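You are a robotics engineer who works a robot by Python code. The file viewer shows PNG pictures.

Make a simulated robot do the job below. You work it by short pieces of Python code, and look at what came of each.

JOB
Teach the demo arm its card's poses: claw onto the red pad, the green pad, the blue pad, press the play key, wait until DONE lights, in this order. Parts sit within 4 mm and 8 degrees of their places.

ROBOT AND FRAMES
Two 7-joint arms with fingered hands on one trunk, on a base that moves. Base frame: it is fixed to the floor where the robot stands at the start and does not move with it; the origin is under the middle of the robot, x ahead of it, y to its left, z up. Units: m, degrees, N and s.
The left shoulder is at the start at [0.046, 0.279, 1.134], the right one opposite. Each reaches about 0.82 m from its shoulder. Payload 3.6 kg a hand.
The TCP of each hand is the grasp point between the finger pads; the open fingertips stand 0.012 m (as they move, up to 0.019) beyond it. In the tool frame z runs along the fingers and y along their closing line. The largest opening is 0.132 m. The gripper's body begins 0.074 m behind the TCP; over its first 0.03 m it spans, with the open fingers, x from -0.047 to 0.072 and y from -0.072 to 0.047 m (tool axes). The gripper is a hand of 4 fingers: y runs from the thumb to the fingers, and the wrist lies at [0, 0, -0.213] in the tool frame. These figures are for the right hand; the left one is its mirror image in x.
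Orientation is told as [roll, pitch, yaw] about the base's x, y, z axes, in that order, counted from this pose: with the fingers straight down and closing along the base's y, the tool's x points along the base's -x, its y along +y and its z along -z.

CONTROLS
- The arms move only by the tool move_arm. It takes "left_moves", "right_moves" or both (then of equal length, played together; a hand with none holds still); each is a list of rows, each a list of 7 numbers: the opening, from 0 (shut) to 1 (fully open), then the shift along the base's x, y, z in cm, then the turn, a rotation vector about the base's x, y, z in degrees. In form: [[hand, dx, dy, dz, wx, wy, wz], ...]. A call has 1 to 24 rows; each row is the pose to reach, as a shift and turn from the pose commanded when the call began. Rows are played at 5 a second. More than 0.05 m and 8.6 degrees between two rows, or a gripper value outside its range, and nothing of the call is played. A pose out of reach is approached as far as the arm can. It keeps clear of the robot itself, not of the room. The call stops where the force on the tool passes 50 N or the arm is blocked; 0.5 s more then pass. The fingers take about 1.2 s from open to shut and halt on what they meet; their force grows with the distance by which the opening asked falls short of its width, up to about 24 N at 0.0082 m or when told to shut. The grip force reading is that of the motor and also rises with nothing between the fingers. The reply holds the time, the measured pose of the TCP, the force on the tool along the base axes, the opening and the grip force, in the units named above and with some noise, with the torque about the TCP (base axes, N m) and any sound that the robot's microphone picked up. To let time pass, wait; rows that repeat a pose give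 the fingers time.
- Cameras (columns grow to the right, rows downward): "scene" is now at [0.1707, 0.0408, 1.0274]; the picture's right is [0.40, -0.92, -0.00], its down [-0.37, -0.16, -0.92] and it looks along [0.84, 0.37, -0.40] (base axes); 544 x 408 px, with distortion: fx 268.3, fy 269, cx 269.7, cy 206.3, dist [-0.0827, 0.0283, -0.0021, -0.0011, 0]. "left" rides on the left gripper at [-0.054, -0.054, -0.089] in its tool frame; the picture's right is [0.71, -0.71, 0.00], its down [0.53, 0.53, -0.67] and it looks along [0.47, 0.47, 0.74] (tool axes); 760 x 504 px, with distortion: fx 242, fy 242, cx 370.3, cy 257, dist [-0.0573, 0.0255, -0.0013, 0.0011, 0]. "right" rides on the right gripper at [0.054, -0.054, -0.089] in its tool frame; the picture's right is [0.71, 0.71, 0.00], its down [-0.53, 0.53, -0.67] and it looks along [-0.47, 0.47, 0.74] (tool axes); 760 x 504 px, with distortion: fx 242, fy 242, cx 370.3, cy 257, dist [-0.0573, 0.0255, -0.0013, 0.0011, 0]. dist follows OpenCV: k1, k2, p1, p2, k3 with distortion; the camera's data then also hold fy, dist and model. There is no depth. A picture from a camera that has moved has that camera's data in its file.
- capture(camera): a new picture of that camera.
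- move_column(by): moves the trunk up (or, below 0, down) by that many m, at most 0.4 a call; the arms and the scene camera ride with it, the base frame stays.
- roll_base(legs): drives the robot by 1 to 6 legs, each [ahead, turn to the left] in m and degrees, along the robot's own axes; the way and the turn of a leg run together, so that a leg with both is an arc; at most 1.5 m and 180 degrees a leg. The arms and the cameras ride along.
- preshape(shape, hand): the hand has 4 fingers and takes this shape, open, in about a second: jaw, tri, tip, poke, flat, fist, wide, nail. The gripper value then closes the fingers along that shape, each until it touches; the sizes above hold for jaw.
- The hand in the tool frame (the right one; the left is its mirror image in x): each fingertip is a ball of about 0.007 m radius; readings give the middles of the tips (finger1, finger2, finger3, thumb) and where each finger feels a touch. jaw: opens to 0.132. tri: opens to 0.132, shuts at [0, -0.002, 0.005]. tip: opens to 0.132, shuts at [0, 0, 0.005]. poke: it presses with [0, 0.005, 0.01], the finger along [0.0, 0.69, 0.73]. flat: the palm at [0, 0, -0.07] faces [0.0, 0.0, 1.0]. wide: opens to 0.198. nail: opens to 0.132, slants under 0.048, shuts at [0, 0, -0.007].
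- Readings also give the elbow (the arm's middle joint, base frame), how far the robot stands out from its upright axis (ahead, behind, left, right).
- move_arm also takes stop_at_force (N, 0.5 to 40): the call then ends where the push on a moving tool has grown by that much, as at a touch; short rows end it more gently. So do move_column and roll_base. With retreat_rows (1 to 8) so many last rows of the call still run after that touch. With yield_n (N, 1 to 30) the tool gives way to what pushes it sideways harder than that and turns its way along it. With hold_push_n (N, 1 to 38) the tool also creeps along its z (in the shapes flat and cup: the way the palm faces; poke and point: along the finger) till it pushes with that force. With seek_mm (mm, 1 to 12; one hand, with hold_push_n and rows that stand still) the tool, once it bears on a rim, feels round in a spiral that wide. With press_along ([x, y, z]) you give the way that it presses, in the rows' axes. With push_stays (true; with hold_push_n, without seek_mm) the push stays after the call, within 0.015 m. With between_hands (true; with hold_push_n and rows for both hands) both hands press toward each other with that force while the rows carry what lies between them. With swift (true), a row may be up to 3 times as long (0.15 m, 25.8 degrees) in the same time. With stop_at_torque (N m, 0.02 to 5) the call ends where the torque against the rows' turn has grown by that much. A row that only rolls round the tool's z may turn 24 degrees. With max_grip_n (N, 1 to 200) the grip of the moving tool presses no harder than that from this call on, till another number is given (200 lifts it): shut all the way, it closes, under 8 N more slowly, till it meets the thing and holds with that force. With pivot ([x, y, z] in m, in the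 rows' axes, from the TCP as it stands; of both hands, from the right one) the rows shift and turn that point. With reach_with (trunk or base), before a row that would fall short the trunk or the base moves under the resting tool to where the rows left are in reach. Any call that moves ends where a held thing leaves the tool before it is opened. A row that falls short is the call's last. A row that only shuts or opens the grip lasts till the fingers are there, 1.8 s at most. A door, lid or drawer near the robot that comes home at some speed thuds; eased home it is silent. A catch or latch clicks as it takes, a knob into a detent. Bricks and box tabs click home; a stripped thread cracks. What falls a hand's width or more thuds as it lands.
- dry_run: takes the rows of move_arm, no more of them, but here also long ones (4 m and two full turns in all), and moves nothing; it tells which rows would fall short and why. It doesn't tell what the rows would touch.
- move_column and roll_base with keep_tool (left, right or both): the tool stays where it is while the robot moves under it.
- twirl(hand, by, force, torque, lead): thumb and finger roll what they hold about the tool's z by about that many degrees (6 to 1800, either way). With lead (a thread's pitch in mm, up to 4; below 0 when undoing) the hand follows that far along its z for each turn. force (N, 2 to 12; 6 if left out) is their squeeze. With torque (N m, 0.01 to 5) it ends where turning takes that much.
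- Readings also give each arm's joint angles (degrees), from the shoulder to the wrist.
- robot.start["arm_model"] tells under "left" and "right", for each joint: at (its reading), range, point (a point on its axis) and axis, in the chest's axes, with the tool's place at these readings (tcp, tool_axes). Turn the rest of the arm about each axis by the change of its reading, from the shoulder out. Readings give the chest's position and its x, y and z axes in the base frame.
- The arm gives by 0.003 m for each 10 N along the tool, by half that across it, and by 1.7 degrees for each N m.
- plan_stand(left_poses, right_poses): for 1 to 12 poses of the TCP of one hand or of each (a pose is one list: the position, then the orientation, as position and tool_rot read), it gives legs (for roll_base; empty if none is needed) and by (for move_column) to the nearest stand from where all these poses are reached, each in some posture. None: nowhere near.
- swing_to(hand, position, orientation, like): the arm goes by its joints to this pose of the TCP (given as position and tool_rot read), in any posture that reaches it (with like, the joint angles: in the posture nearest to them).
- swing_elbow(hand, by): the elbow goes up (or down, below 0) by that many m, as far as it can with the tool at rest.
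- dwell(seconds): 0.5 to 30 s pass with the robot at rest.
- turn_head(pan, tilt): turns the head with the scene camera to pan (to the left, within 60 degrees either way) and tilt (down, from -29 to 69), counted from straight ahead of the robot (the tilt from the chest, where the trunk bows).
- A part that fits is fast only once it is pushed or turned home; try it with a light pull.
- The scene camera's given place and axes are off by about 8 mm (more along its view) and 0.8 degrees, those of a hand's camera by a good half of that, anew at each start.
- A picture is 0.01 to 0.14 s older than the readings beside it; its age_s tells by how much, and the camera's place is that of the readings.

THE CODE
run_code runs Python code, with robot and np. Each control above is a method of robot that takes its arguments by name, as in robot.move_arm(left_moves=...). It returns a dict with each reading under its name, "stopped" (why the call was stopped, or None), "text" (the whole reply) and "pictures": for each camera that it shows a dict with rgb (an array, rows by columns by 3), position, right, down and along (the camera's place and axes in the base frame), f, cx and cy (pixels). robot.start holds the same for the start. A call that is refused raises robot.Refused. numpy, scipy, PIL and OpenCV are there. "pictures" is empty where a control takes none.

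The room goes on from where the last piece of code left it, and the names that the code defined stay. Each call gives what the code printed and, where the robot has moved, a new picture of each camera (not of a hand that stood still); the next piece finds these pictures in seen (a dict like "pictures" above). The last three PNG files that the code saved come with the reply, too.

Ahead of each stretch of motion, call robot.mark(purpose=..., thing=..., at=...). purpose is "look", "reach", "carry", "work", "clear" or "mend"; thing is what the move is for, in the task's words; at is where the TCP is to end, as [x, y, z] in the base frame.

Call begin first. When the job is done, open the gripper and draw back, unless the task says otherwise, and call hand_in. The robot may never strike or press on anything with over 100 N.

Request:
begin()

```text
The code runs in /workdir/runs/start0.
clock: 0.0
left_position: [0.3961, 0.393, 1.0824]
left_tool_rot: [0.1, 0.0, 0.0]
left_wrist_force: [-0.1, -0.4, -0.1]
left_torque: [-0.02, 0.02, -0.01]
left_finger_gap: 0.1321
left_grip_force: 0.1
left_shape: jaw
left_fingertips: [[-0.0727, -0.0002, 0.005], [-0.0001, 0.0737, 0.0052], [0.0726, -0.0002, 0.0051], [0.0003, -0.0733, 0.0054]]
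left_joint angles: [64.0, 81.5, -29.5, 107.5, -76.7, 115.2, -45.3]
left_elbow: [0.1936, 0.5535, 1.166]
right_position: [0.2908, 0.0094, 1.1339]
right_tool_rot: [0.0, -0.1, 0.0]
right_wrist_force: [0.4, 0.4, -0.1]
right_torque: [-0.02, -0.01, 0.01]
right_finger_gap: 0.132
right_grip_force: 0.1
right_shape: jaw
right_fingertips: [[0.0723, 0.0003, 0.0045], [-0.0001, 0.0718, 0.0051], [-0.0721, -0.0001, 0.0055], [-0.0001, -0.0728, 0.0049]]
right_joint angles: [107.1, 23.8, -50.0, 102.1, 111.9, -108.9, 17.7]
right_elbow: [0.343, -0.2574, 1.246]
trunk travel left (down, up): [-0.4, 0.276]
robot x, y, heading: [0.0033, 0.0004, -0.0]
stands out: [0.477, 0.25, 0.625, 0.344]
chest position: [0.0079, -0.0001, 1.1227]
chest axes: [[0.9992, 0.0, -0.0388], [0.0, 1.0, -0.0001], [0.0388, 0.0001, 0.9992]]
head pan, tilt: [23.5, 23.7]
at 0 s; pictures: scene, right, left
```

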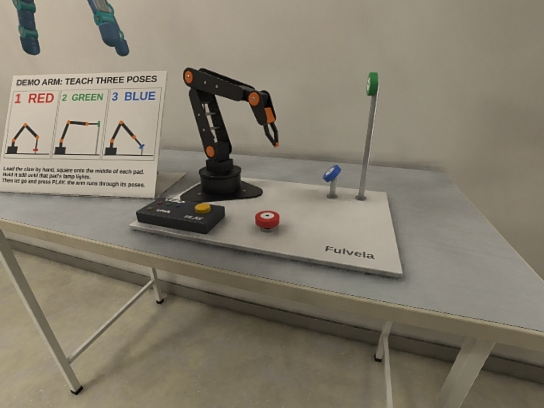

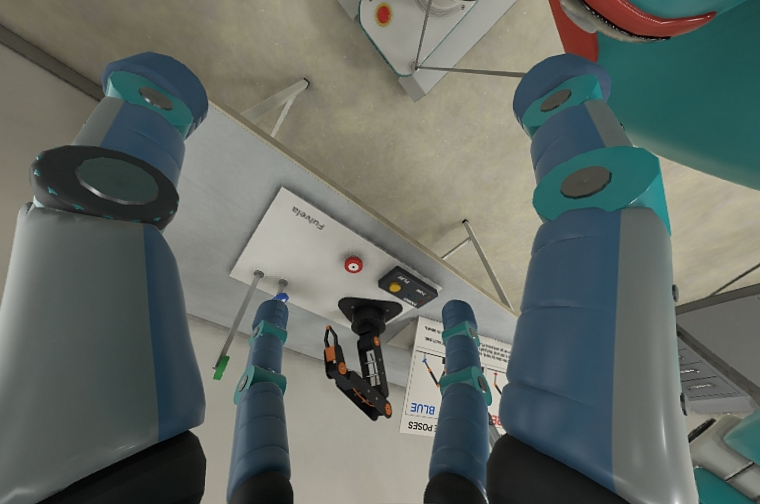

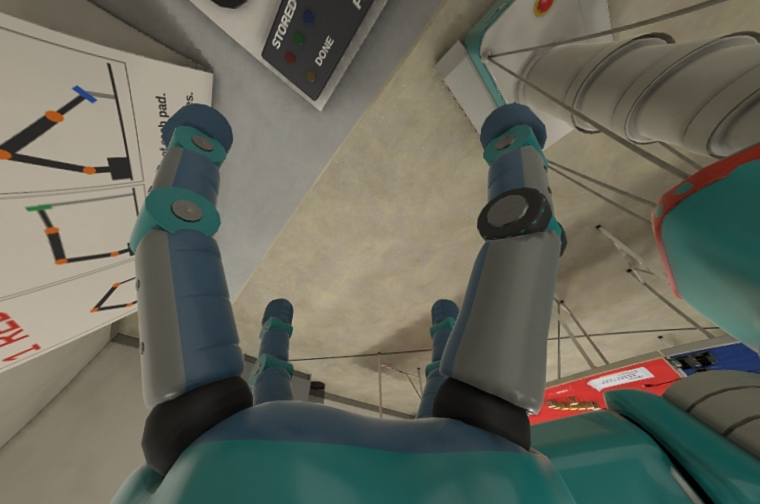

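```python
from PIL import Image
import cv2, json
print(robot.start.keys())
P=robot.start['pictures']
for k,v in P.items():
    print(k,{a:(b if a!='rgb' else b.shape) for a,b in v.items()})
def crop(p,box,s,name):
    im=Image.fromarray(p['rgb']).crop(box)
    im=im.resize((int(im.width*s),int(im.height*s)),Image.LANCZOS); im.save(name)
crop(P['scene'],(0,60,180,210),6,'a.png')
crop(P['scene'],(120,50,420,290),4,'b.png')
crop(P['right'],(200,170,520,450),4,'c.png')
print(robot.start['arm_model'])
```

```text
dict_keys(['stopped', 'text', 'clock', 'left_position', 'left_tool_rot', 'left_wrist_force', 'left_torque', 'left_finger_gap', 'left_grip_force', 'left_shape', 'left_fingertips', 'left_joint angles', 'left_elbow', 'right_position', 'right_tool_rot', 'right_wrist_force', 'right_torque', 'right_finger_gap', 'right_grip_force', 'right_shape', 'right_fingertips', 'right_joint angles', 'right_elbow', 'trunk travel left (down, up)', 'robot x, y, heading', 'stands out', 'chest position', 'chest axes', 'head pan, tilt', 'pictures', 'arm_model'])
scene {'position': array([0.1707, 0.0408, 1.0274]), 'right': array([ 3.993e-01, -9.168e-01, -3.000e-04]), 'down': array([-0.369 , -0.1605, -0.9155]), 'along': array([ 0.8392,  0.3657, -0.4024]), 'f': 268.3, 'cx': 269.7, 'cy': 206.3, 'fy': 269.0, 'dist': array([-0.0827,  0.0283, -0.0021, -0.0011,  0.    ]), 'model': 'radial', 'age_s': 0.108, 'rgb': (408, 544, 3)}
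right {'position': array([ 0.2363, -0.0424,  1.2227]), 'right': array([-7.084e-01,  7.058e-01,  1.000e-04]), 'down': array([0.5257, 0.5277, 0.6672]), 'along': array([ 0.4708,  0.4727, -0.7449]), 'f': 242.0, 'cx': 370.3, 'cy': 257.0, 'fy': 242.0, 'dist': array([-0.0573,  0.0255, -0.0013,  0.0011,  0.    ]), 'model': 'radial', 'age_s': 0.087, 'rgb': (504, 760, 3)}
left {'position': array([0.4508, 0.3395, 1.1706]), 'right': array([-0.7069, -0.7073,  0.0011]), 'down': array([-0.5256,  0.5264,  0.6683]), 'along': array([-0.4733,  0.4719, -0.7439]), 'f': 242.0, 'cx': 370.3, 'cy': 257.0, 'fy': 242.0, 'dist': array([-0.0573,  0.0255, -0.0013,  0.0011,  0.    ]), 'model': 'radial', 'age_s': 0.1, 'rgb': (504, 760, 3)}
{'left': {'at': [64.05, 81.47, -29.5, 107.52, -76.71, 115.23, -45.28], 'range': [[-66.0, 170.0], [-23.0, 147.0], [-147.0, 147.0], [2.0, 144.0], [-164.0, 164.0], [-115.0, 115.0], [-172.0, 172.0]], 'point': [[0.019, 0.2145, 0.0015], [0.0371, 0.2792, 0.0123], [0.0736, 0.365, 0.0203], [0.1815, 0.5542, 0.0535], [0.2569, 0.5177, 0.1018], [0.3794, 0.3931, 0.1901], [0.3816, 0.3931, 0.1351]], 'axis': [[0.0002, -0.9553, -0.2956], [0.4369, -0.2658, 0.8594], [-0.3902, -0.9168, -0.0852], [0.4903, -0.1286, -0.862], [-0.6257, 0.6366, -0.4508], [0.7031, 0.7105, 0.0273], [-0.0389, 0.0, 0.9992]], 'slides': [False, False, False, False, False, False, False], 'tcp': [0.3877, 0.3931, -0.0227], 'tool_axes': [[-0.9992, 0.0001, -0.0389], [0.0001, 1.0, 0.0], [0.0389, 0.0, -0.9992]]}, 'right': {'at': [107.12, 23.83, -50.05, 102.08, 111.88, -108.86, 17.7], 'range': [[-66.0, 170.0], [-23.0, 147.0], [-147.0, 147.0], [2.0, 144.0], [-164.0, 164.0], [-115.0, 115.0], [-172.0, 172.0]], 'point': [[0.019, -0.2146, 0.0015], [0.0382, -0.275, 0.0263], [0.127, -0.2772, 0.0557], [0.3312, -0.2558, 0.1356], [0.3299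, -0.1678, 0.1757], [0.271, 0.0087, 0.2368], [0.2732, 0.0087, 0.1818]], 'axis': [[-0.0002, -0.9554, 0.2955], [0.2951, -0.2824, -0.9128], [0.949, -0.0241, 0.3143], [-0.2973, -0.3994, 0.8672], [-0.3009, 0.9012, 0.3118], [0.9517, 0.3049, 0.037], [0.0388, 0.0001, -0.9992]], 'slides': [False, False, False, False, False, False, False], 'tcp': [0.2793, 0.0087, 0.024], 'tool_axes': [[-0.9992, -0.0009, -0.0388], [-0.0009, 1.0, 0.0001], [0.0388, 0.0001, -0.9992]]}}
at 0 s; pictures: a.png, b.png, c.png
```

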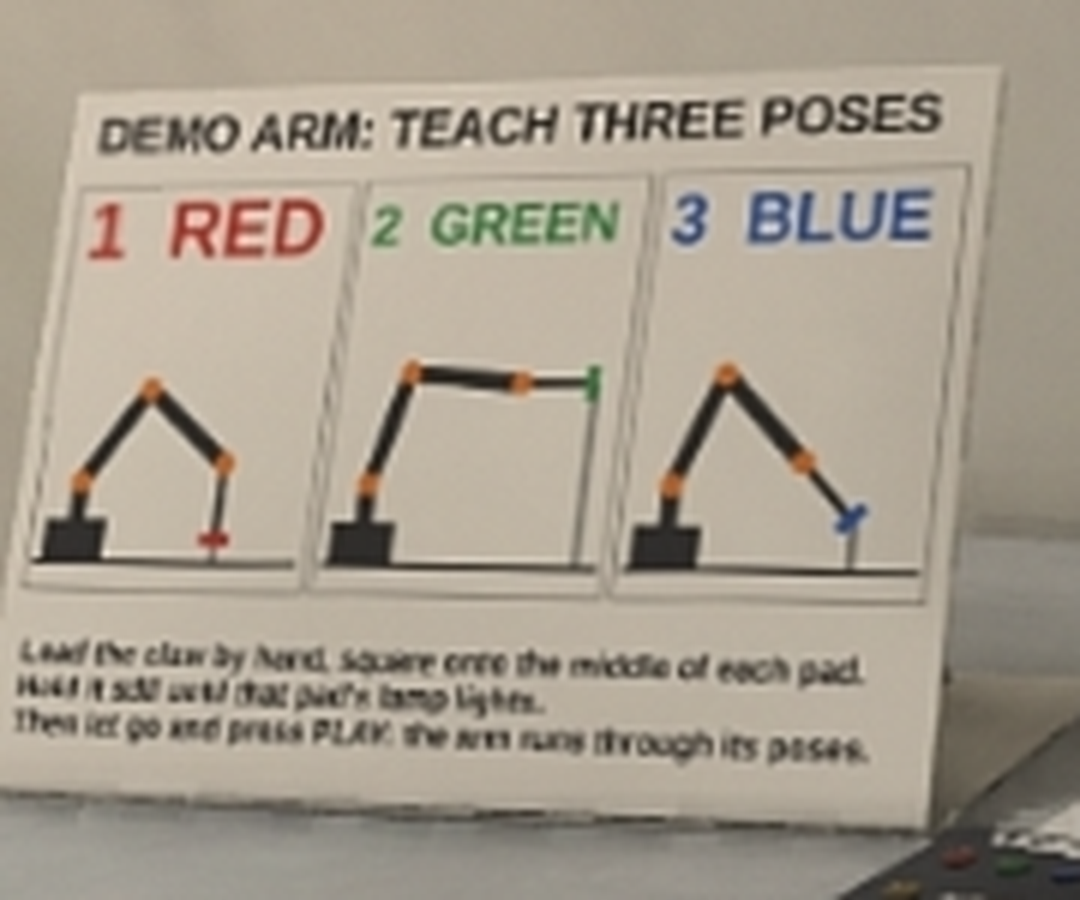

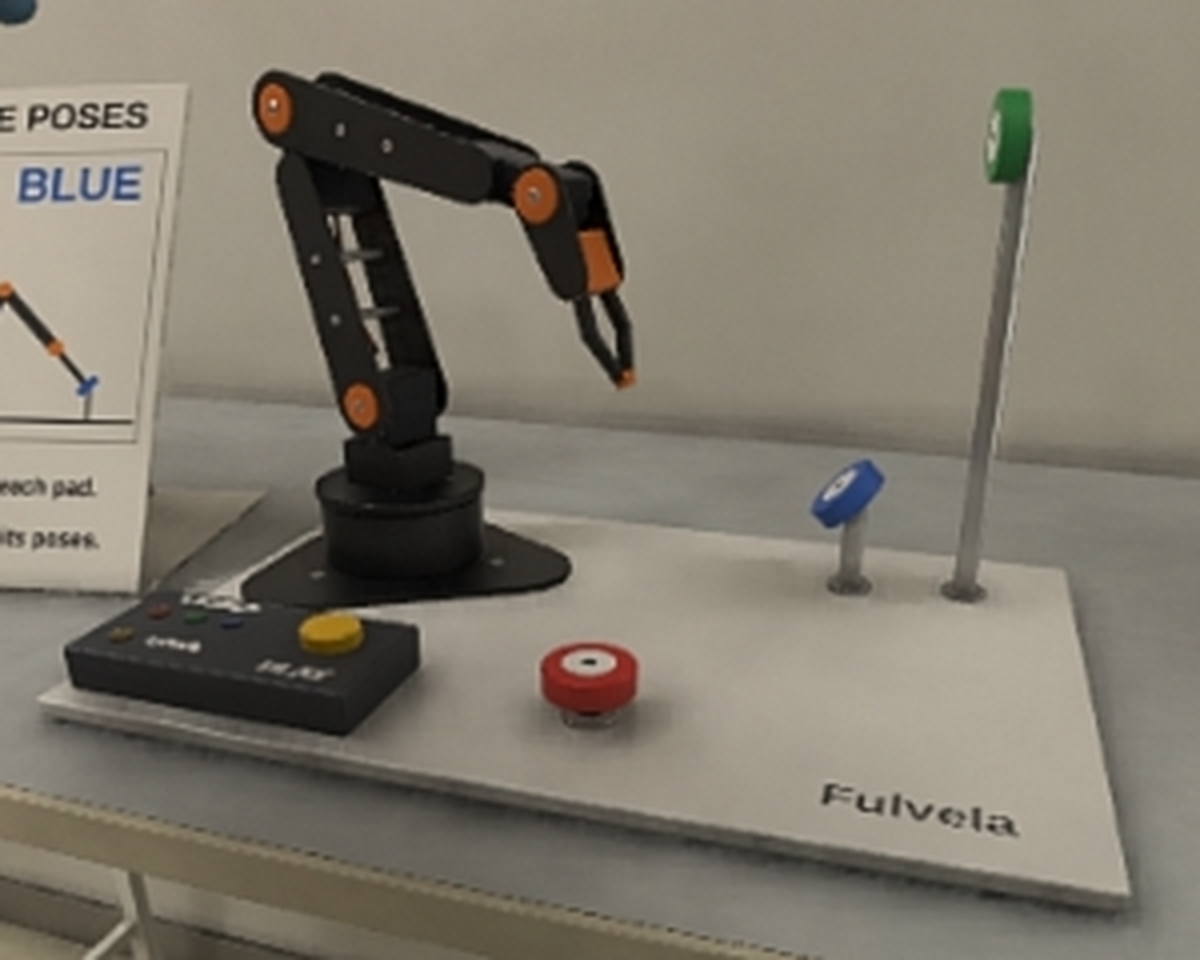

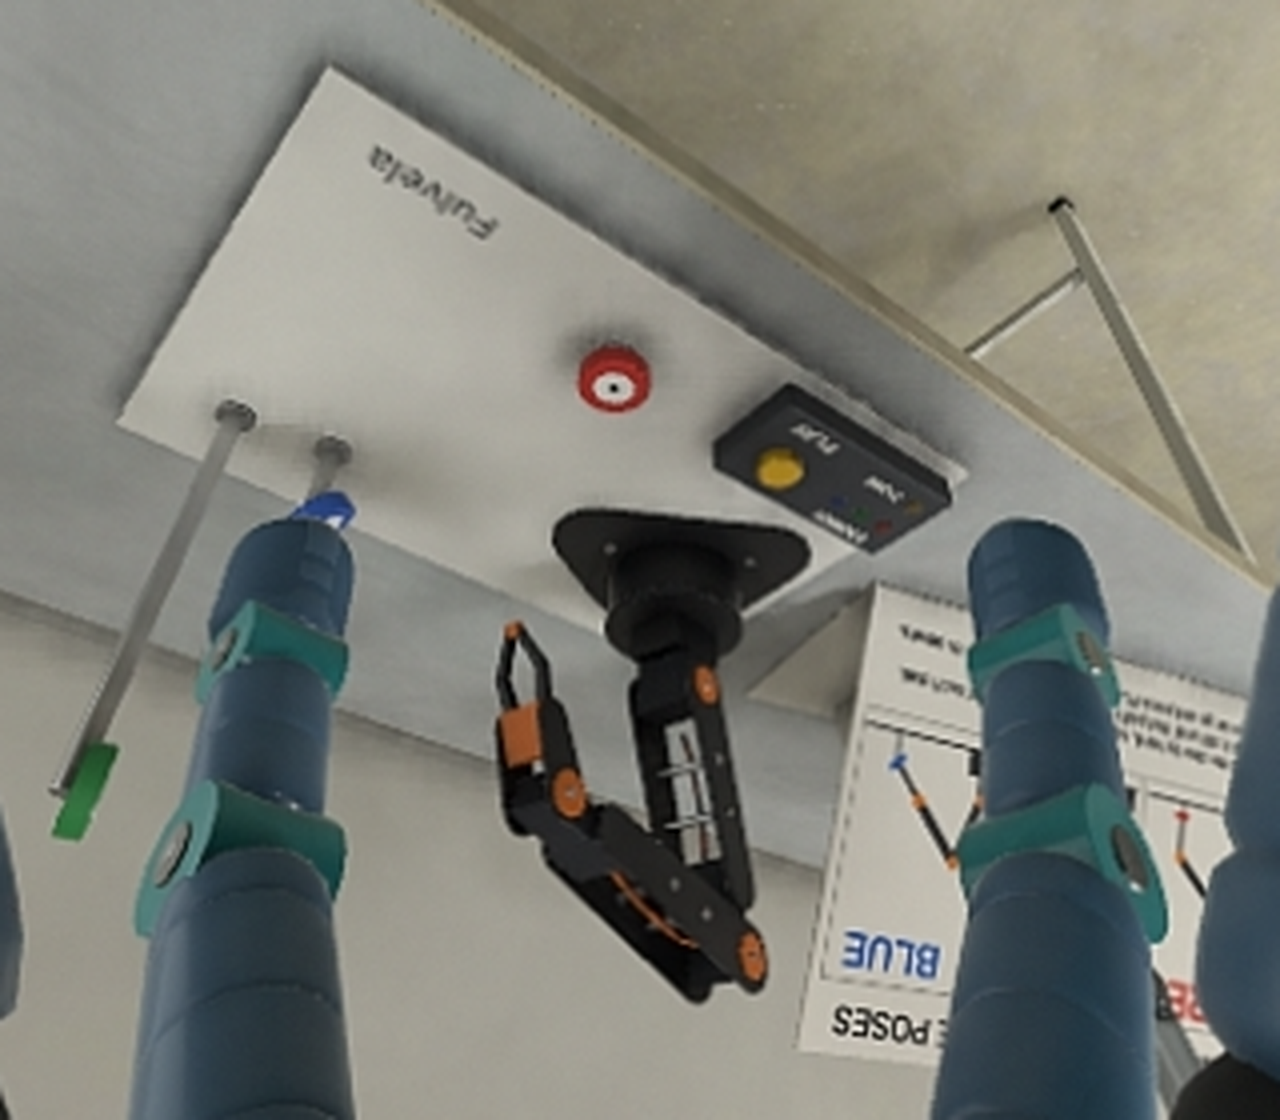

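```python
def cap(cam,n=8):
    ims=[];p=None
    for i in range(n):
        r=robot.capture(camera=cam); p=r['pictures'][cam]; ims.append(p['rgb'].astype(float))
    q=dict(p); q['rgb']=np.clip(np.mean(ims,0),0,255).astype(np.uint8); return q
S0=cap('scene'); R0=cap('right'); L0=cap('left')
for q in (S0,R0,L0): print(q['position'],q['along'])
def K(p): return np.array([[p['f'],0,p['cx']],[0,p.get('fy',p['f']),p['cy']],[0,0,1.]])
def Rm(p):
    M=np.array([p['right'],p['down'],p['along']]).T
    u,s,vt=np.linalg.svd(M); return u@vt
def ray(p,uv):
    n=cv2.undistortPointsIter(np.array([[uv]],float),K(p),np.array(p['dist']),None,None,(3,100,1e-9))[0,0]
    d=Rm(p)@np.array([n[0],n[1],1]); return np.array(p['position']),d/np.linalg.norm(d)
def proj(p,X):
    X=np.atleast_2d(X); c=(X-p['position'])@Rm(p)
    return cv2.projectPoints(c,np.zeros(3),np.zeros(3),K(p),np.array(p['dist']))[0][:,0]
def tri(obs):
    A=np.zeros((3,3));b=np.zeros(3)
    for p,uv in obs:
        o,d=ray(p,uv);M=np.eye(3)-np.outer(d,d);A+=M;b+=M@o
    X=np.linalg.solve(A,b)
    return X,[np.round(proj(p,X)[0]-uv,1) for p,uv in obs]
from PIL import ImageDraw
def zoom(p,box,s,name,gamma=1.0,grid=10,pts=None,lines=None):
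    a=(255*(p['rgb']/255.)**gamma).astype(np.uint8)
    im=Image.fromarray(a).crop(box); im=im.resize((im.width*s,im.height*s),Image.BICUBIC)
    d=ImageDraw.Draw(im)
    f=lambda u,v:((u-box[0]+.5)*s,(v-box[1]+.5)*s)
    if grid:
        for u in range((box[0]//grid+1)*grid,box[2],grid):
            x,_=f(u,0); d.line([(x,0),(x,8)],fill=(255,255,0)); d.text((x+2,8),str(u),fill=(255,255,0))
        for v in range((box[1]//grid+1)*grid,box[3],grid):
            _,y=f(0,v); d.line([(0,y),(8,y)],fill=(255,255,0)); d.text((10,y-5),str(v),fill=(255,255,0))
        for u in range((box[0]//grid+1)*grid,box[2],grid):
            for v in range((box[1]//grid+1)*grid,box[3],grid):
                x,y=f(u,v); d.point([(x,y),(x+1,y),(x,y+1),(x-1,y),(x,y-1)],fill=(0,255,255))
    if pts is not None:
        for u,v in pts:
            x,y=f(u,v); d.ellipse([x-3,y-3,x+3,y+3],outline=(255,0,255))
    if lines is not None:
        for l in lines: d.line([f(u,v) for u,v in l],fill=(0,255,0))
    im.save(name)
zoom(S0,(170,55,300,205),8,'a.png',0.6)
zoom(R0,(310,290,420,430),8,'b.png',0.6)
zoom(S0,(300,60,410,210),8,'c.png',0.8)
```

```text
[0.1707 0.0408 1.0274] [ 0.8392  0.3657 -0.4024]
[ 0.2363 -0.0424  1.2227] [ 0.4708  0.4727 -0.7449]
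[0.4508 0.3395 1.1706] [-0.4733  0.4719 -0.7439]
at 0 s; pictures: a.png, b.png, c.png
```

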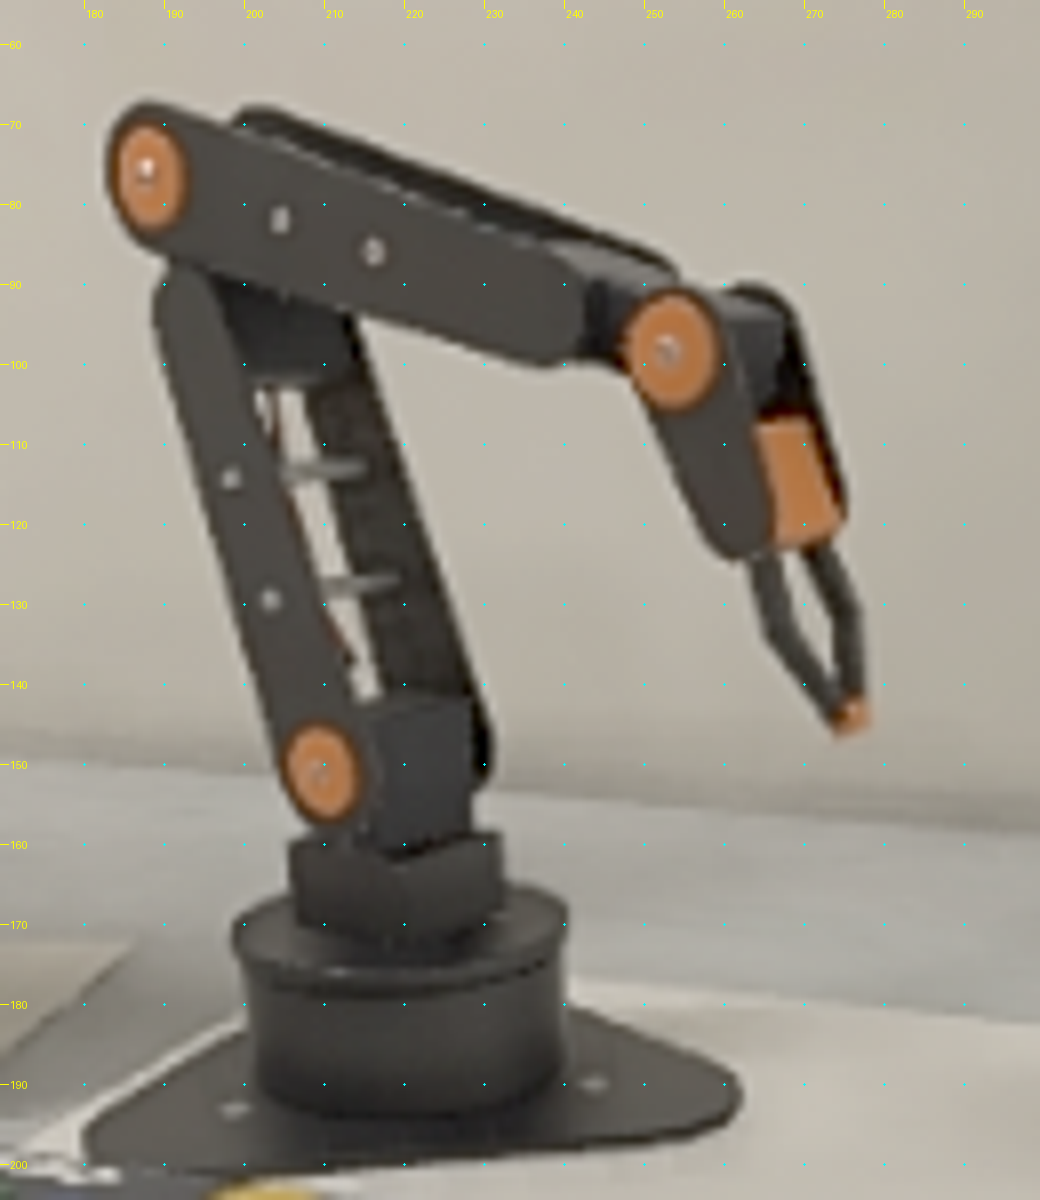

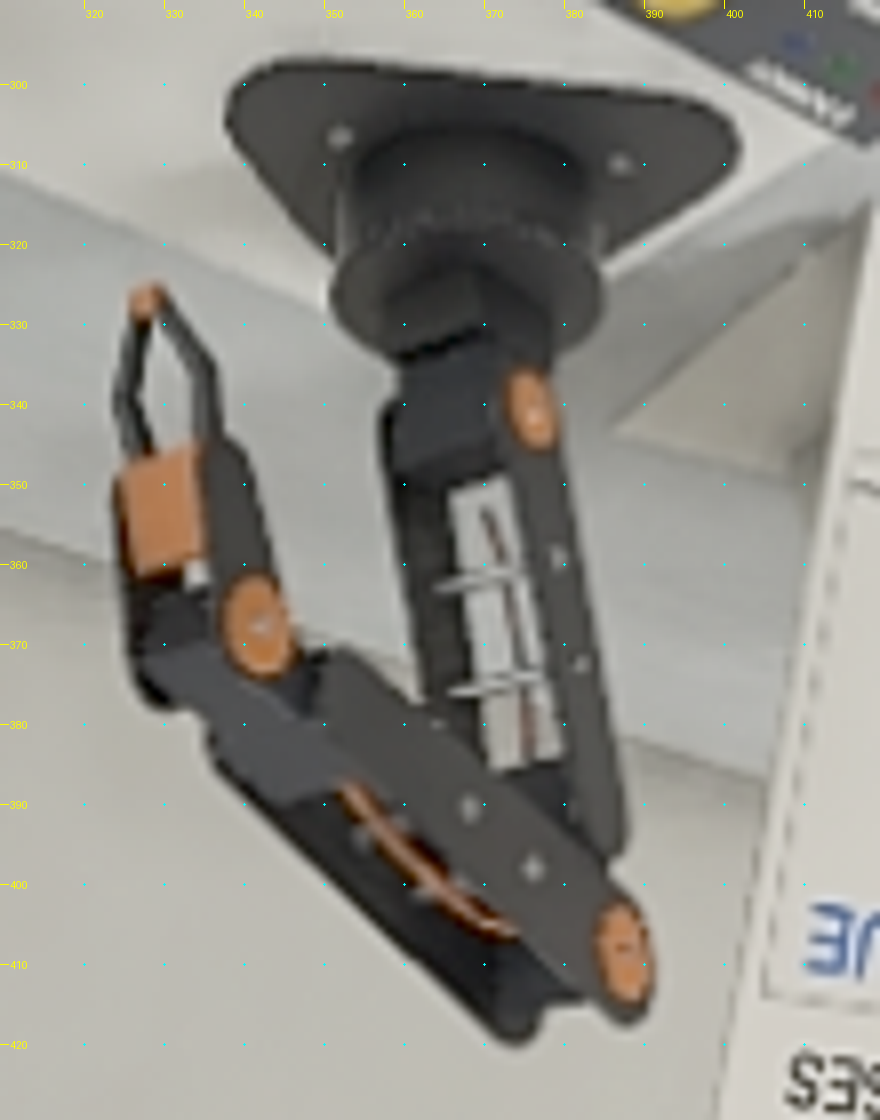

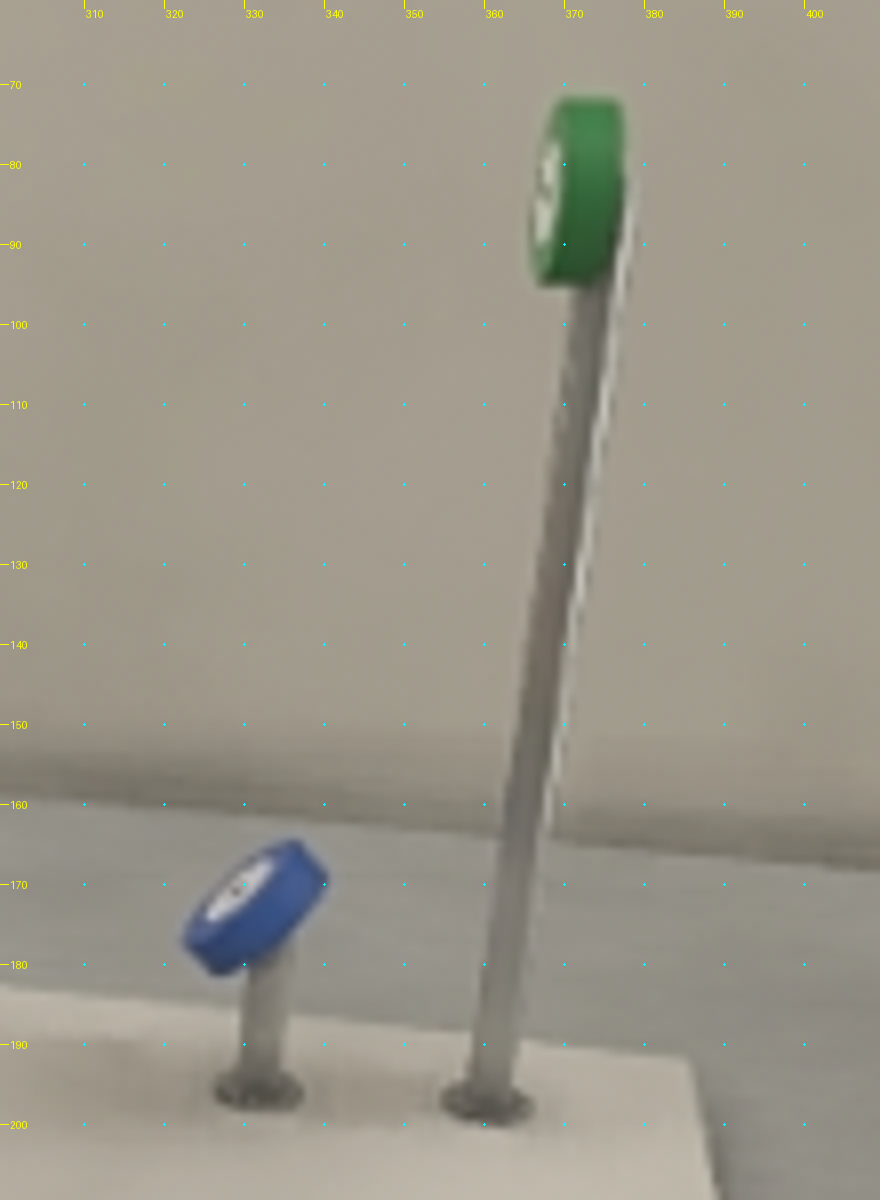

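```python
zoom(S0,(120,185,290,250),8,'a.png',0.7)
zoom(R0,(330,240,450,320),10,'b.png',0.7)
zoom(R0,(200,170,320,390),6,'c.png',0.8)
```

```text
at 0 s; pictures: a.png, b.png, c.png
```

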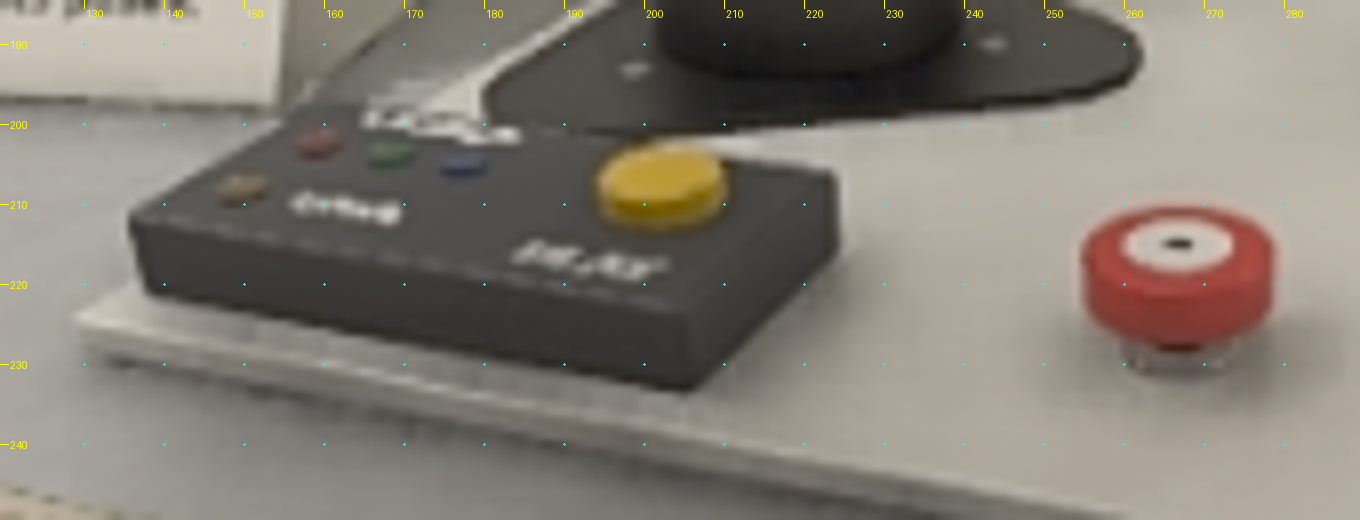

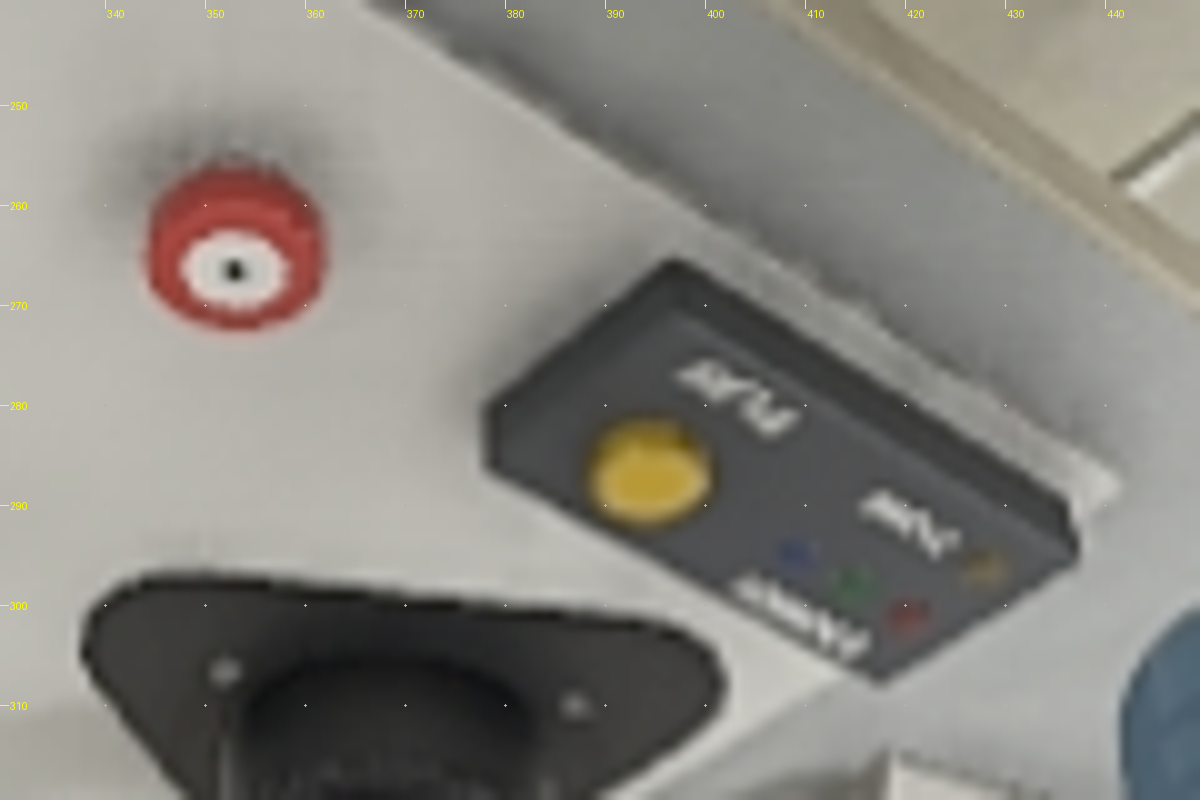

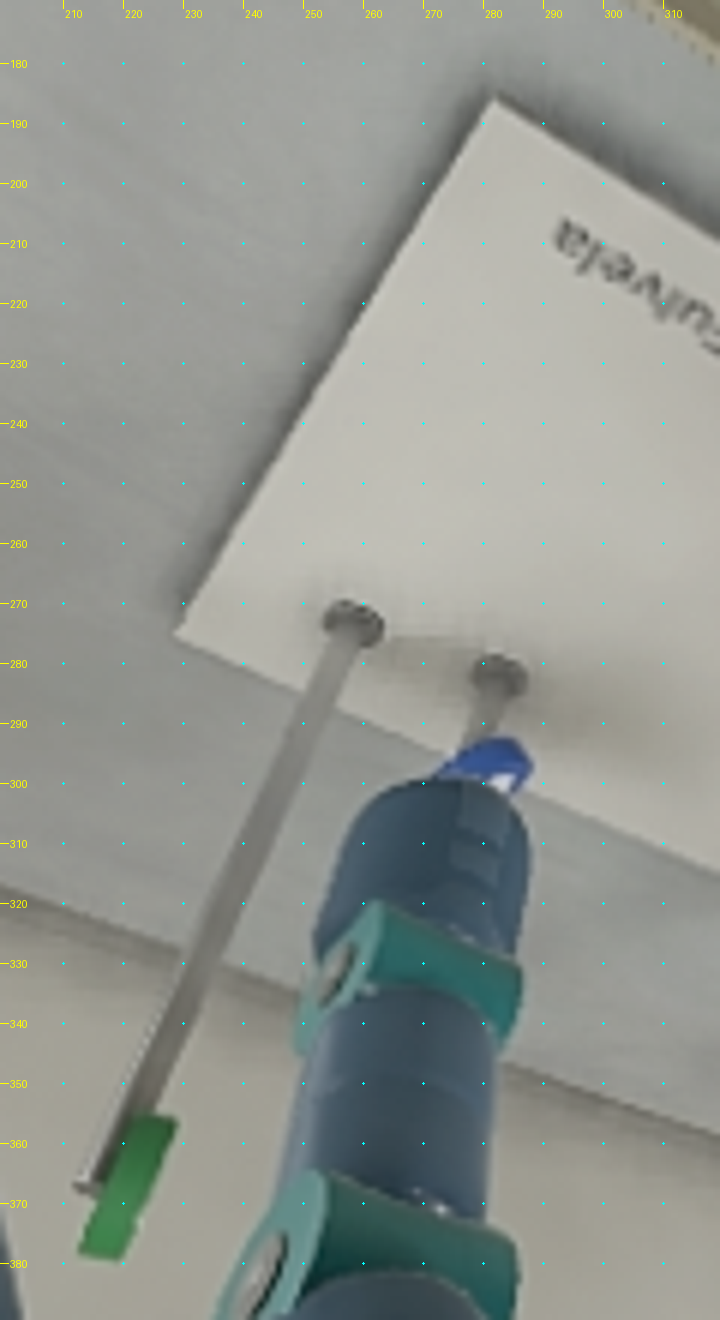

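```python
np.set_printoptions(precision=4,suppress=True,linewidth=150)
M0={
'elbow':((187.8,76.2),(387.6,408.2)),
'wrist':((253.0,98.2),(342.2,367.6)),
'shoulder':((209.3,150.9),(376.2,340.9)),
'tip':((275.7,144.0),(327.8,327.0)),
'f1':((204.5,81.9),(376.1,398.0)),
'f2':((216.3,85.8),(368.2,390.4)),
'u1':((198.4,114.1),(382.1,372.5)),
'u2':((203.3,129.4),(379.4,359.1)),
'b1':((198.9,193.0),(386.9,309.9)),
'b2':((243.7,189.9),(352.0,306.6)),
'red':((266.7,214.9),(353.0,266.5)),
'play':((202.2,206.3),(394.4,287.8)),
'lr':((159.1,202.5),(420.2,301.2)),
'lg':((168.3,203.8),(414.8,298.0)),
'lb':((177.4,205.4),(409.0,294.8)),
'ld':((149.6,207.9),(427.7,296.2)),
'gfoot':((360.4,197.4),(258.3,273.3)),
'bfoot':((331.7,195.8),(282.6,282.2)),
'cFR':((385.8,191.8),(228.5,275.0)),
'cNL':((128.8,224.0),(441.6,287.6)),
'cNR':((402.3,273.3),(281.9,185.7)),
'gmid':((371.5,83.5),(220.8,367.3)),
}
X0={}
for k,(a,b) in M0.items():
    X,e=tri([(S0,a),(R0,b)]);X0[k]=X;print(k,X,e)
zoom(L0,(180,0,400,130),6,'a.png',0.7)
zoom(L0,(0,20,220,370),4,'b.png',1,grid=20)
```

```text
elbow [0.6406 0.4213 1.0525] [array([1. , 0.5]), array([0.8, 0.5])]
wrist [0.6233 0.2677 1.012 ] [array([1.2, 0.6]), array([1. , 0.7])]
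shoulder [0.6273 0.374  0.9089] [array([1. , 0.4]), array([0.7, 0.4])]
tip [0.633  0.2267 0.9322] [array([1.7, 0.8]), array([1.2, 0.9])]
f1 [0.6364 0.3792 1.0411] [array([0.8, 0.4]), array([0.7, 0.4])]
f2 [0.6311 0.3492 1.0337] [array([0.8, 0.4]), array([0.6, 0.4])]
u1 [0.632  0.3971 0.9811] [array([0.9, 0.4]), array([0.7, 0.4])]
u2 [0.6305 0.3872 0.9515] [array([0.8, 0.4]), array([0.6, 0.4])]
b1 [0.5919 0.383  0.8266] [array([1.4, 0.6]), array([1. , 0.6])]
b2 [0.6527 0.309  0.8233] [array([1.6, 0.7]), array([1.1, 0.8])]
red [0.5251 0.1971 0.8405] [array([1.9, 1. ]), array([1.2, 1. ])]
play [0.503  0.308  0.8459] [array([0.8, 0.4]), array([0.5, 0.3])]
lr [0.4936 0.3971 0.8416] [array([0.6, 0.2]), array([0.4, 0.2])]
lg [0.4951 0.3766 0.842 ] [array([0.6, 0.2]), array([0.4, 0.2])]
lb [0.4984 0.3585 0.8406] [array([0.8, 0.3]), array([0.6, 0.3])]
ld [0.4679 0.3935 0.8422] [array([0.6, 0.2]), array([0.4, 0.2])]
gfoot [0.7279 0.0676 0.8154] [array([2.7, 1.3]), array([1.8, 1.9])]
bfoot [0.7121 0.1265 0.8157] [array([2.4, 1.2]), array([1.6, 1.5])]
cFR [0.7893 0.0175 0.8144] [array([2.6, 1.3]), array([1.9, 1.9])]
cNL [0.4346 0.4117 0.8232] [array([0.5, 0.1]), array([0.3, 0.1])]
cNR [ 0.4917 -0.0128  0.8089] [array([4.4, 2.7]), array([1.9, 3. ])]
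gmid [0.7391 0.0779 1.0385] [array([1.8, 0.9]), array([1.6, 1.3])]
at 0 s; pictures: a.png, b.png
```

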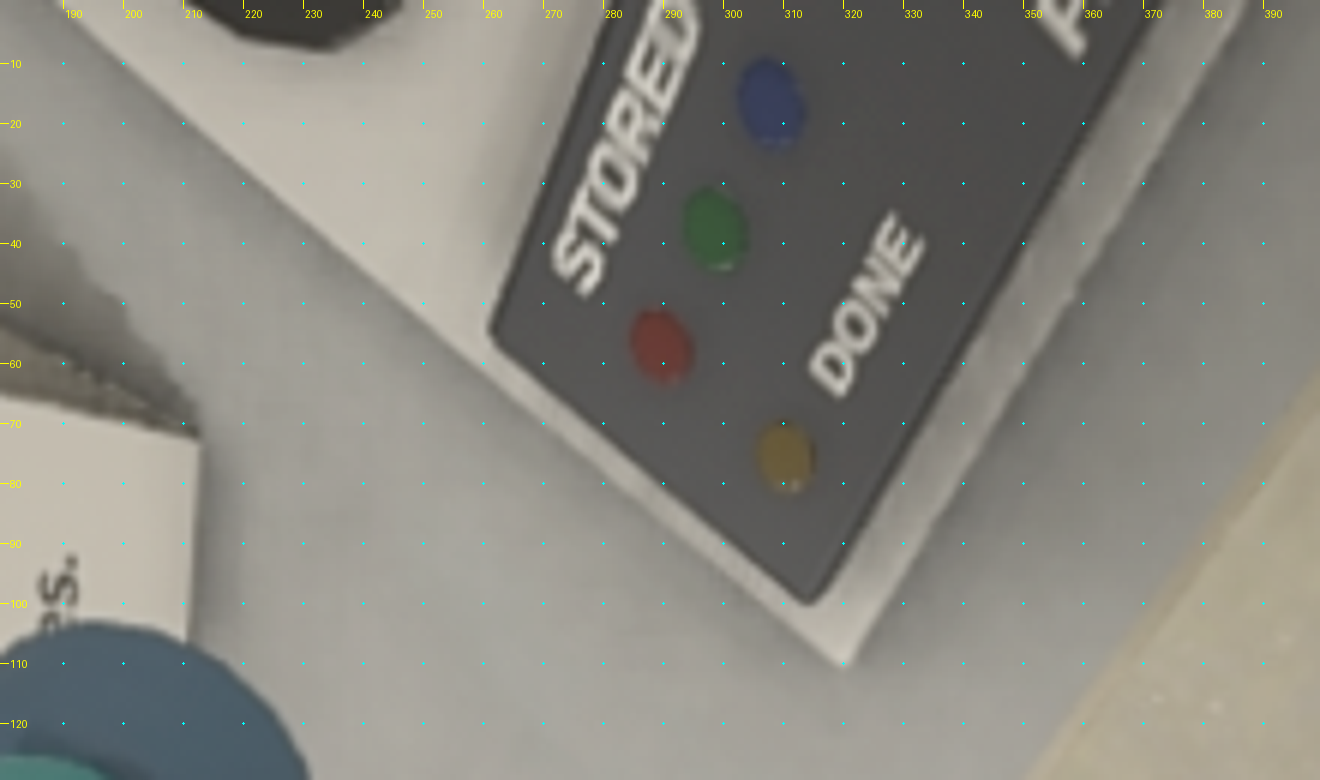

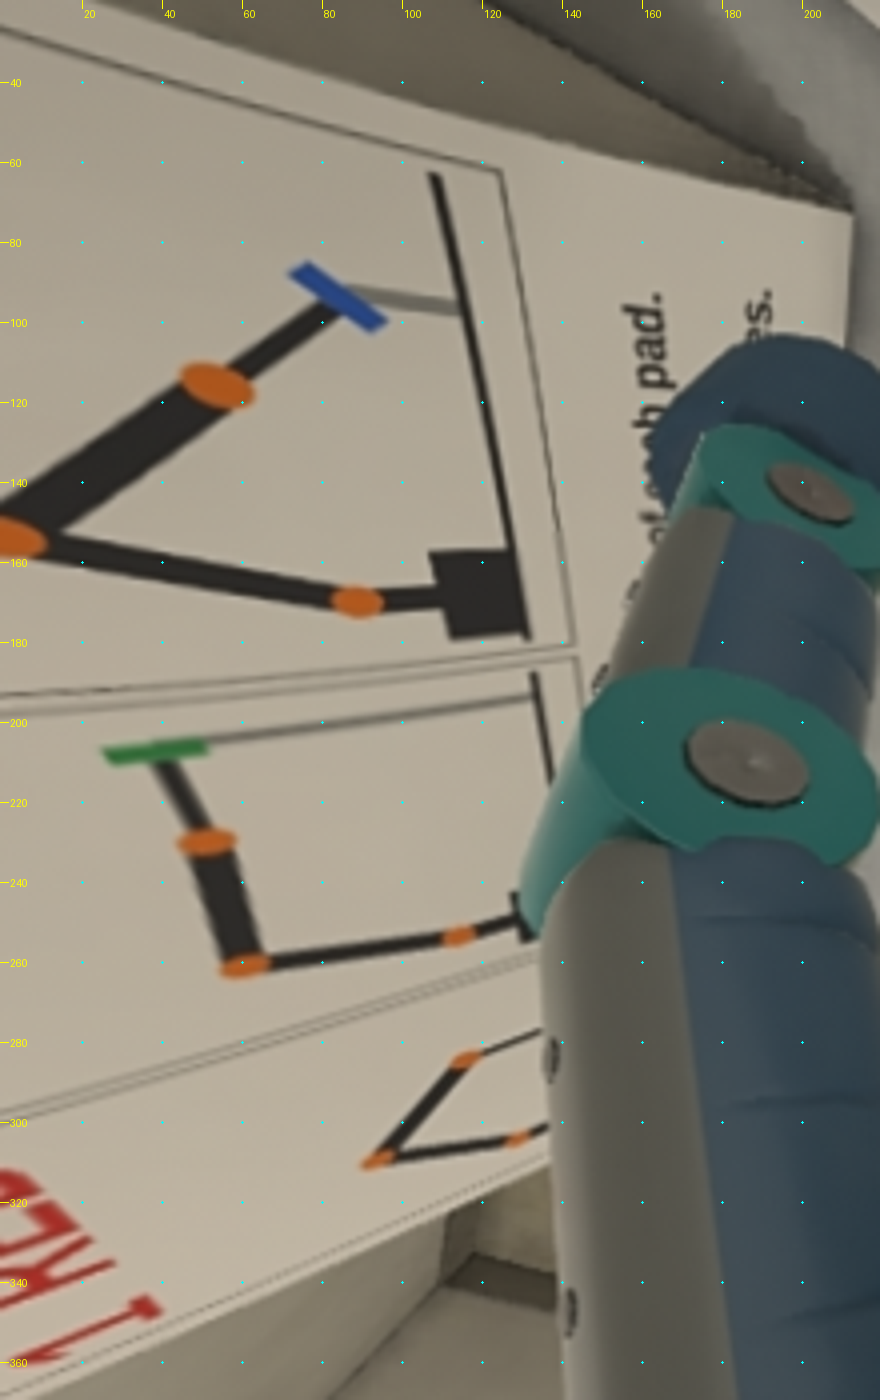

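```python
from scipy.optimize import least_squares
from scipy.spatial.transform import Rotation as Rot
def corr(p,c):
    # c: 3 shift (camera axes), 3 rotvec (camera axes)
    R=Rm(p); q=dict(p); q['position']=np.array(p['position'])+R@c[:3]
    R2=R@Rot.from_rotvec(c[3:]).as_matrix(); q['right'],q['down'],q['along']=R2.T; return q
OBS=[]
for k,(a,b) in M0.items():
    OBS.append(('scene',S0,k,a,0.35 if k not in('gmid','cNR','cFR','cNL') else 0.7)); OBS.append(('right',R0,k,b,0.35 if k not in('gmid','cNR','cFR','cNL') else 0.7))
for k,uv in {'lr':(289.8,57.1),'lg':(298.6,37.5),'lb':(308.0,16.6),'ld':(310.4,75.6),'cNL':(319.9,110.8)}.items(): OBS.append(('left',L0,k,uv,0.6))
def BA(OBS,X0,extra,verbose=True):
    names=sorted({o[2] for o in OBS}); cams=['scene','right','left']
    sig={'scene':[.005,.005,.008]+[np.radians(.55)]*3,'right':[.003,.003,.004]+[np.radians(.35)]*3,'left':[.003,.003,.004]+[np.radians(.35)]*3}
    groups={}
    for o in OBS: groups.setdefault((o[0],id(o[1])),[]).append(o)
    def un(x): return {c:x[6*i:6*i+6] for i,c in enumerate(cams)},{n:x[18+3*i:21+3*i] for i,n in enumerate(names)}
    def f(x):
        C,X=un(x); r=[]
        for (c,_),g in groups.items():
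            q=corr(g[0][1],C[c]); uv=proj(q,np.array([X[o[2]] for o in g]))
            r+=list(((uv-np.array([o[3] for o in g]))/np.array([[o[4]] for o in g])).ravel())
        for c in cams: r+=list(C[c]/sig[c])
        r+=extra(X); return np.array(r)
    x0=np.concatenate([np.zeros(18)]+[X0[n] for n in names])
    s=least_squares(f,x0,x_scale=0.01,loss='soft_l1',f_scale=2); C,X=un(s.x)
    cov=np.linalg.inv(s.jac.T@s.jac); sd=np.sqrt(np.diag(cov))
    if verbose:
        print('cost',s.cost,len(s.fun)-len(x0))
        for c in cams: print(c,C[c][:3]*1000,np.degrees(C[c][3:]))
        for i,n in enumerate(names): print(n,X[n],np.round(sd[18+3*i:21+3*i]*1000,1),[(o[0][0],list(np.round(proj(corr(o[1],C[o[0]]),X[n])[0]-o[3],1))) for o in OBS if o[2]==n and np.abs(proj(corr(o[1],C[o[0]]),X[n])[0]-o[3]).max()>0.8])
    return C,X
def extra(X):
    r=[(X['cFR'][2]-X['cNL'][2])/.0003,(X['cNR'][2]-X['cNL'][2])/.0003,(X['gfoot'][2]-X['bfoot'][2])/.0003,(X['gfoot'][2]-X['cNL'][2]-.002)/.001,(X['b1'][2]-X['b2'][2])/.0003]
    r+=[(X[k][2]-X['lr'][2])/.0003 for k in('lg','lb','ld')]
    a=X['cNL']-X['cNR'];b=X['cFR']-X['cNR']; r.append(a@b/np.linalg.norm(a)/np.linalg.norm(b)/.002)
    return r
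C,X=BA(OBS,X0,extra)
```

```text
cost 6.507910287727055 41
scene [ 1.765  -0.3222 -9.0867] [-0.7586  0.3381  0.0905]
right [-1.0279  0.1783  2.8216] [-0.1835 -0.0436  0.0369]
left [0.0012 1.243  0.8908] [-0.0964  0.0273 -0.0276]
b1 [0.6092 0.3972 0.8117] [5.  4.8 5.8] []
b2 [0.6672 0.3157 0.8117] [5.5 4.1 5.8] []
bfoot [0.7235 0.1254 0.8066] [5.8 3.3 5.5] []
cFR [0.8025 0.0132 0.8044] [7.2 3.8 5.4] []
cNL [0.4492 0.4356 0.8044] [3.2 4.4 5.4] []
cNR [ 0.4936 -0.017   0.8044] [3.6 3.4 5.3] []
elbow [0.6488 0.4256 1.0499] [5.4 5.2 4. ] []
f1 [0.644  0.3823 1.0385] [5.2 4.7 4. ] []
f2 [0.6381 0.3515 1.0311] [5.1 4.3 3.9] []
gfoot [0.7387 0.0647 0.8066] [6.  3.4 5.4] []
gmid [0.7396 0.074  1.0372] [7.1 3.4 4. ] []
lb [0.5098 0.3701 0.8286] [3.5 3.7 5.2] []
ld [0.4794 0.4085 0.8287] [3.3 4.  5.2] []
lg [0.5078 0.3904 0.8287] [3.5 3.9 5.2] []
lr [0.5056 0.411  0.8286] [3.5 4.1 5.2] []
play [0.5145 0.3171 0.8341] [4.  3.9 5.3] []
red [0.5348 0.2001 0.8307] [4.  3.  5.2] []
shoulder [0.64   0.3819 0.9011] [5.3 4.7 5. ] []
tip [0.6409 0.2275 0.9276] [5.  3.3 4.5] []
u1 [0.6423 0.4032 0.9765] [5.3 4.9 4.4] []
u2 [0.6417 0.3939 0.9457] [5.3 4.8 4.6] []
wrist [0.6287 0.2678 1.0097] [4.8 3.5 3.9] []
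at 0 s; pictures: none, as the robot has not moved
```

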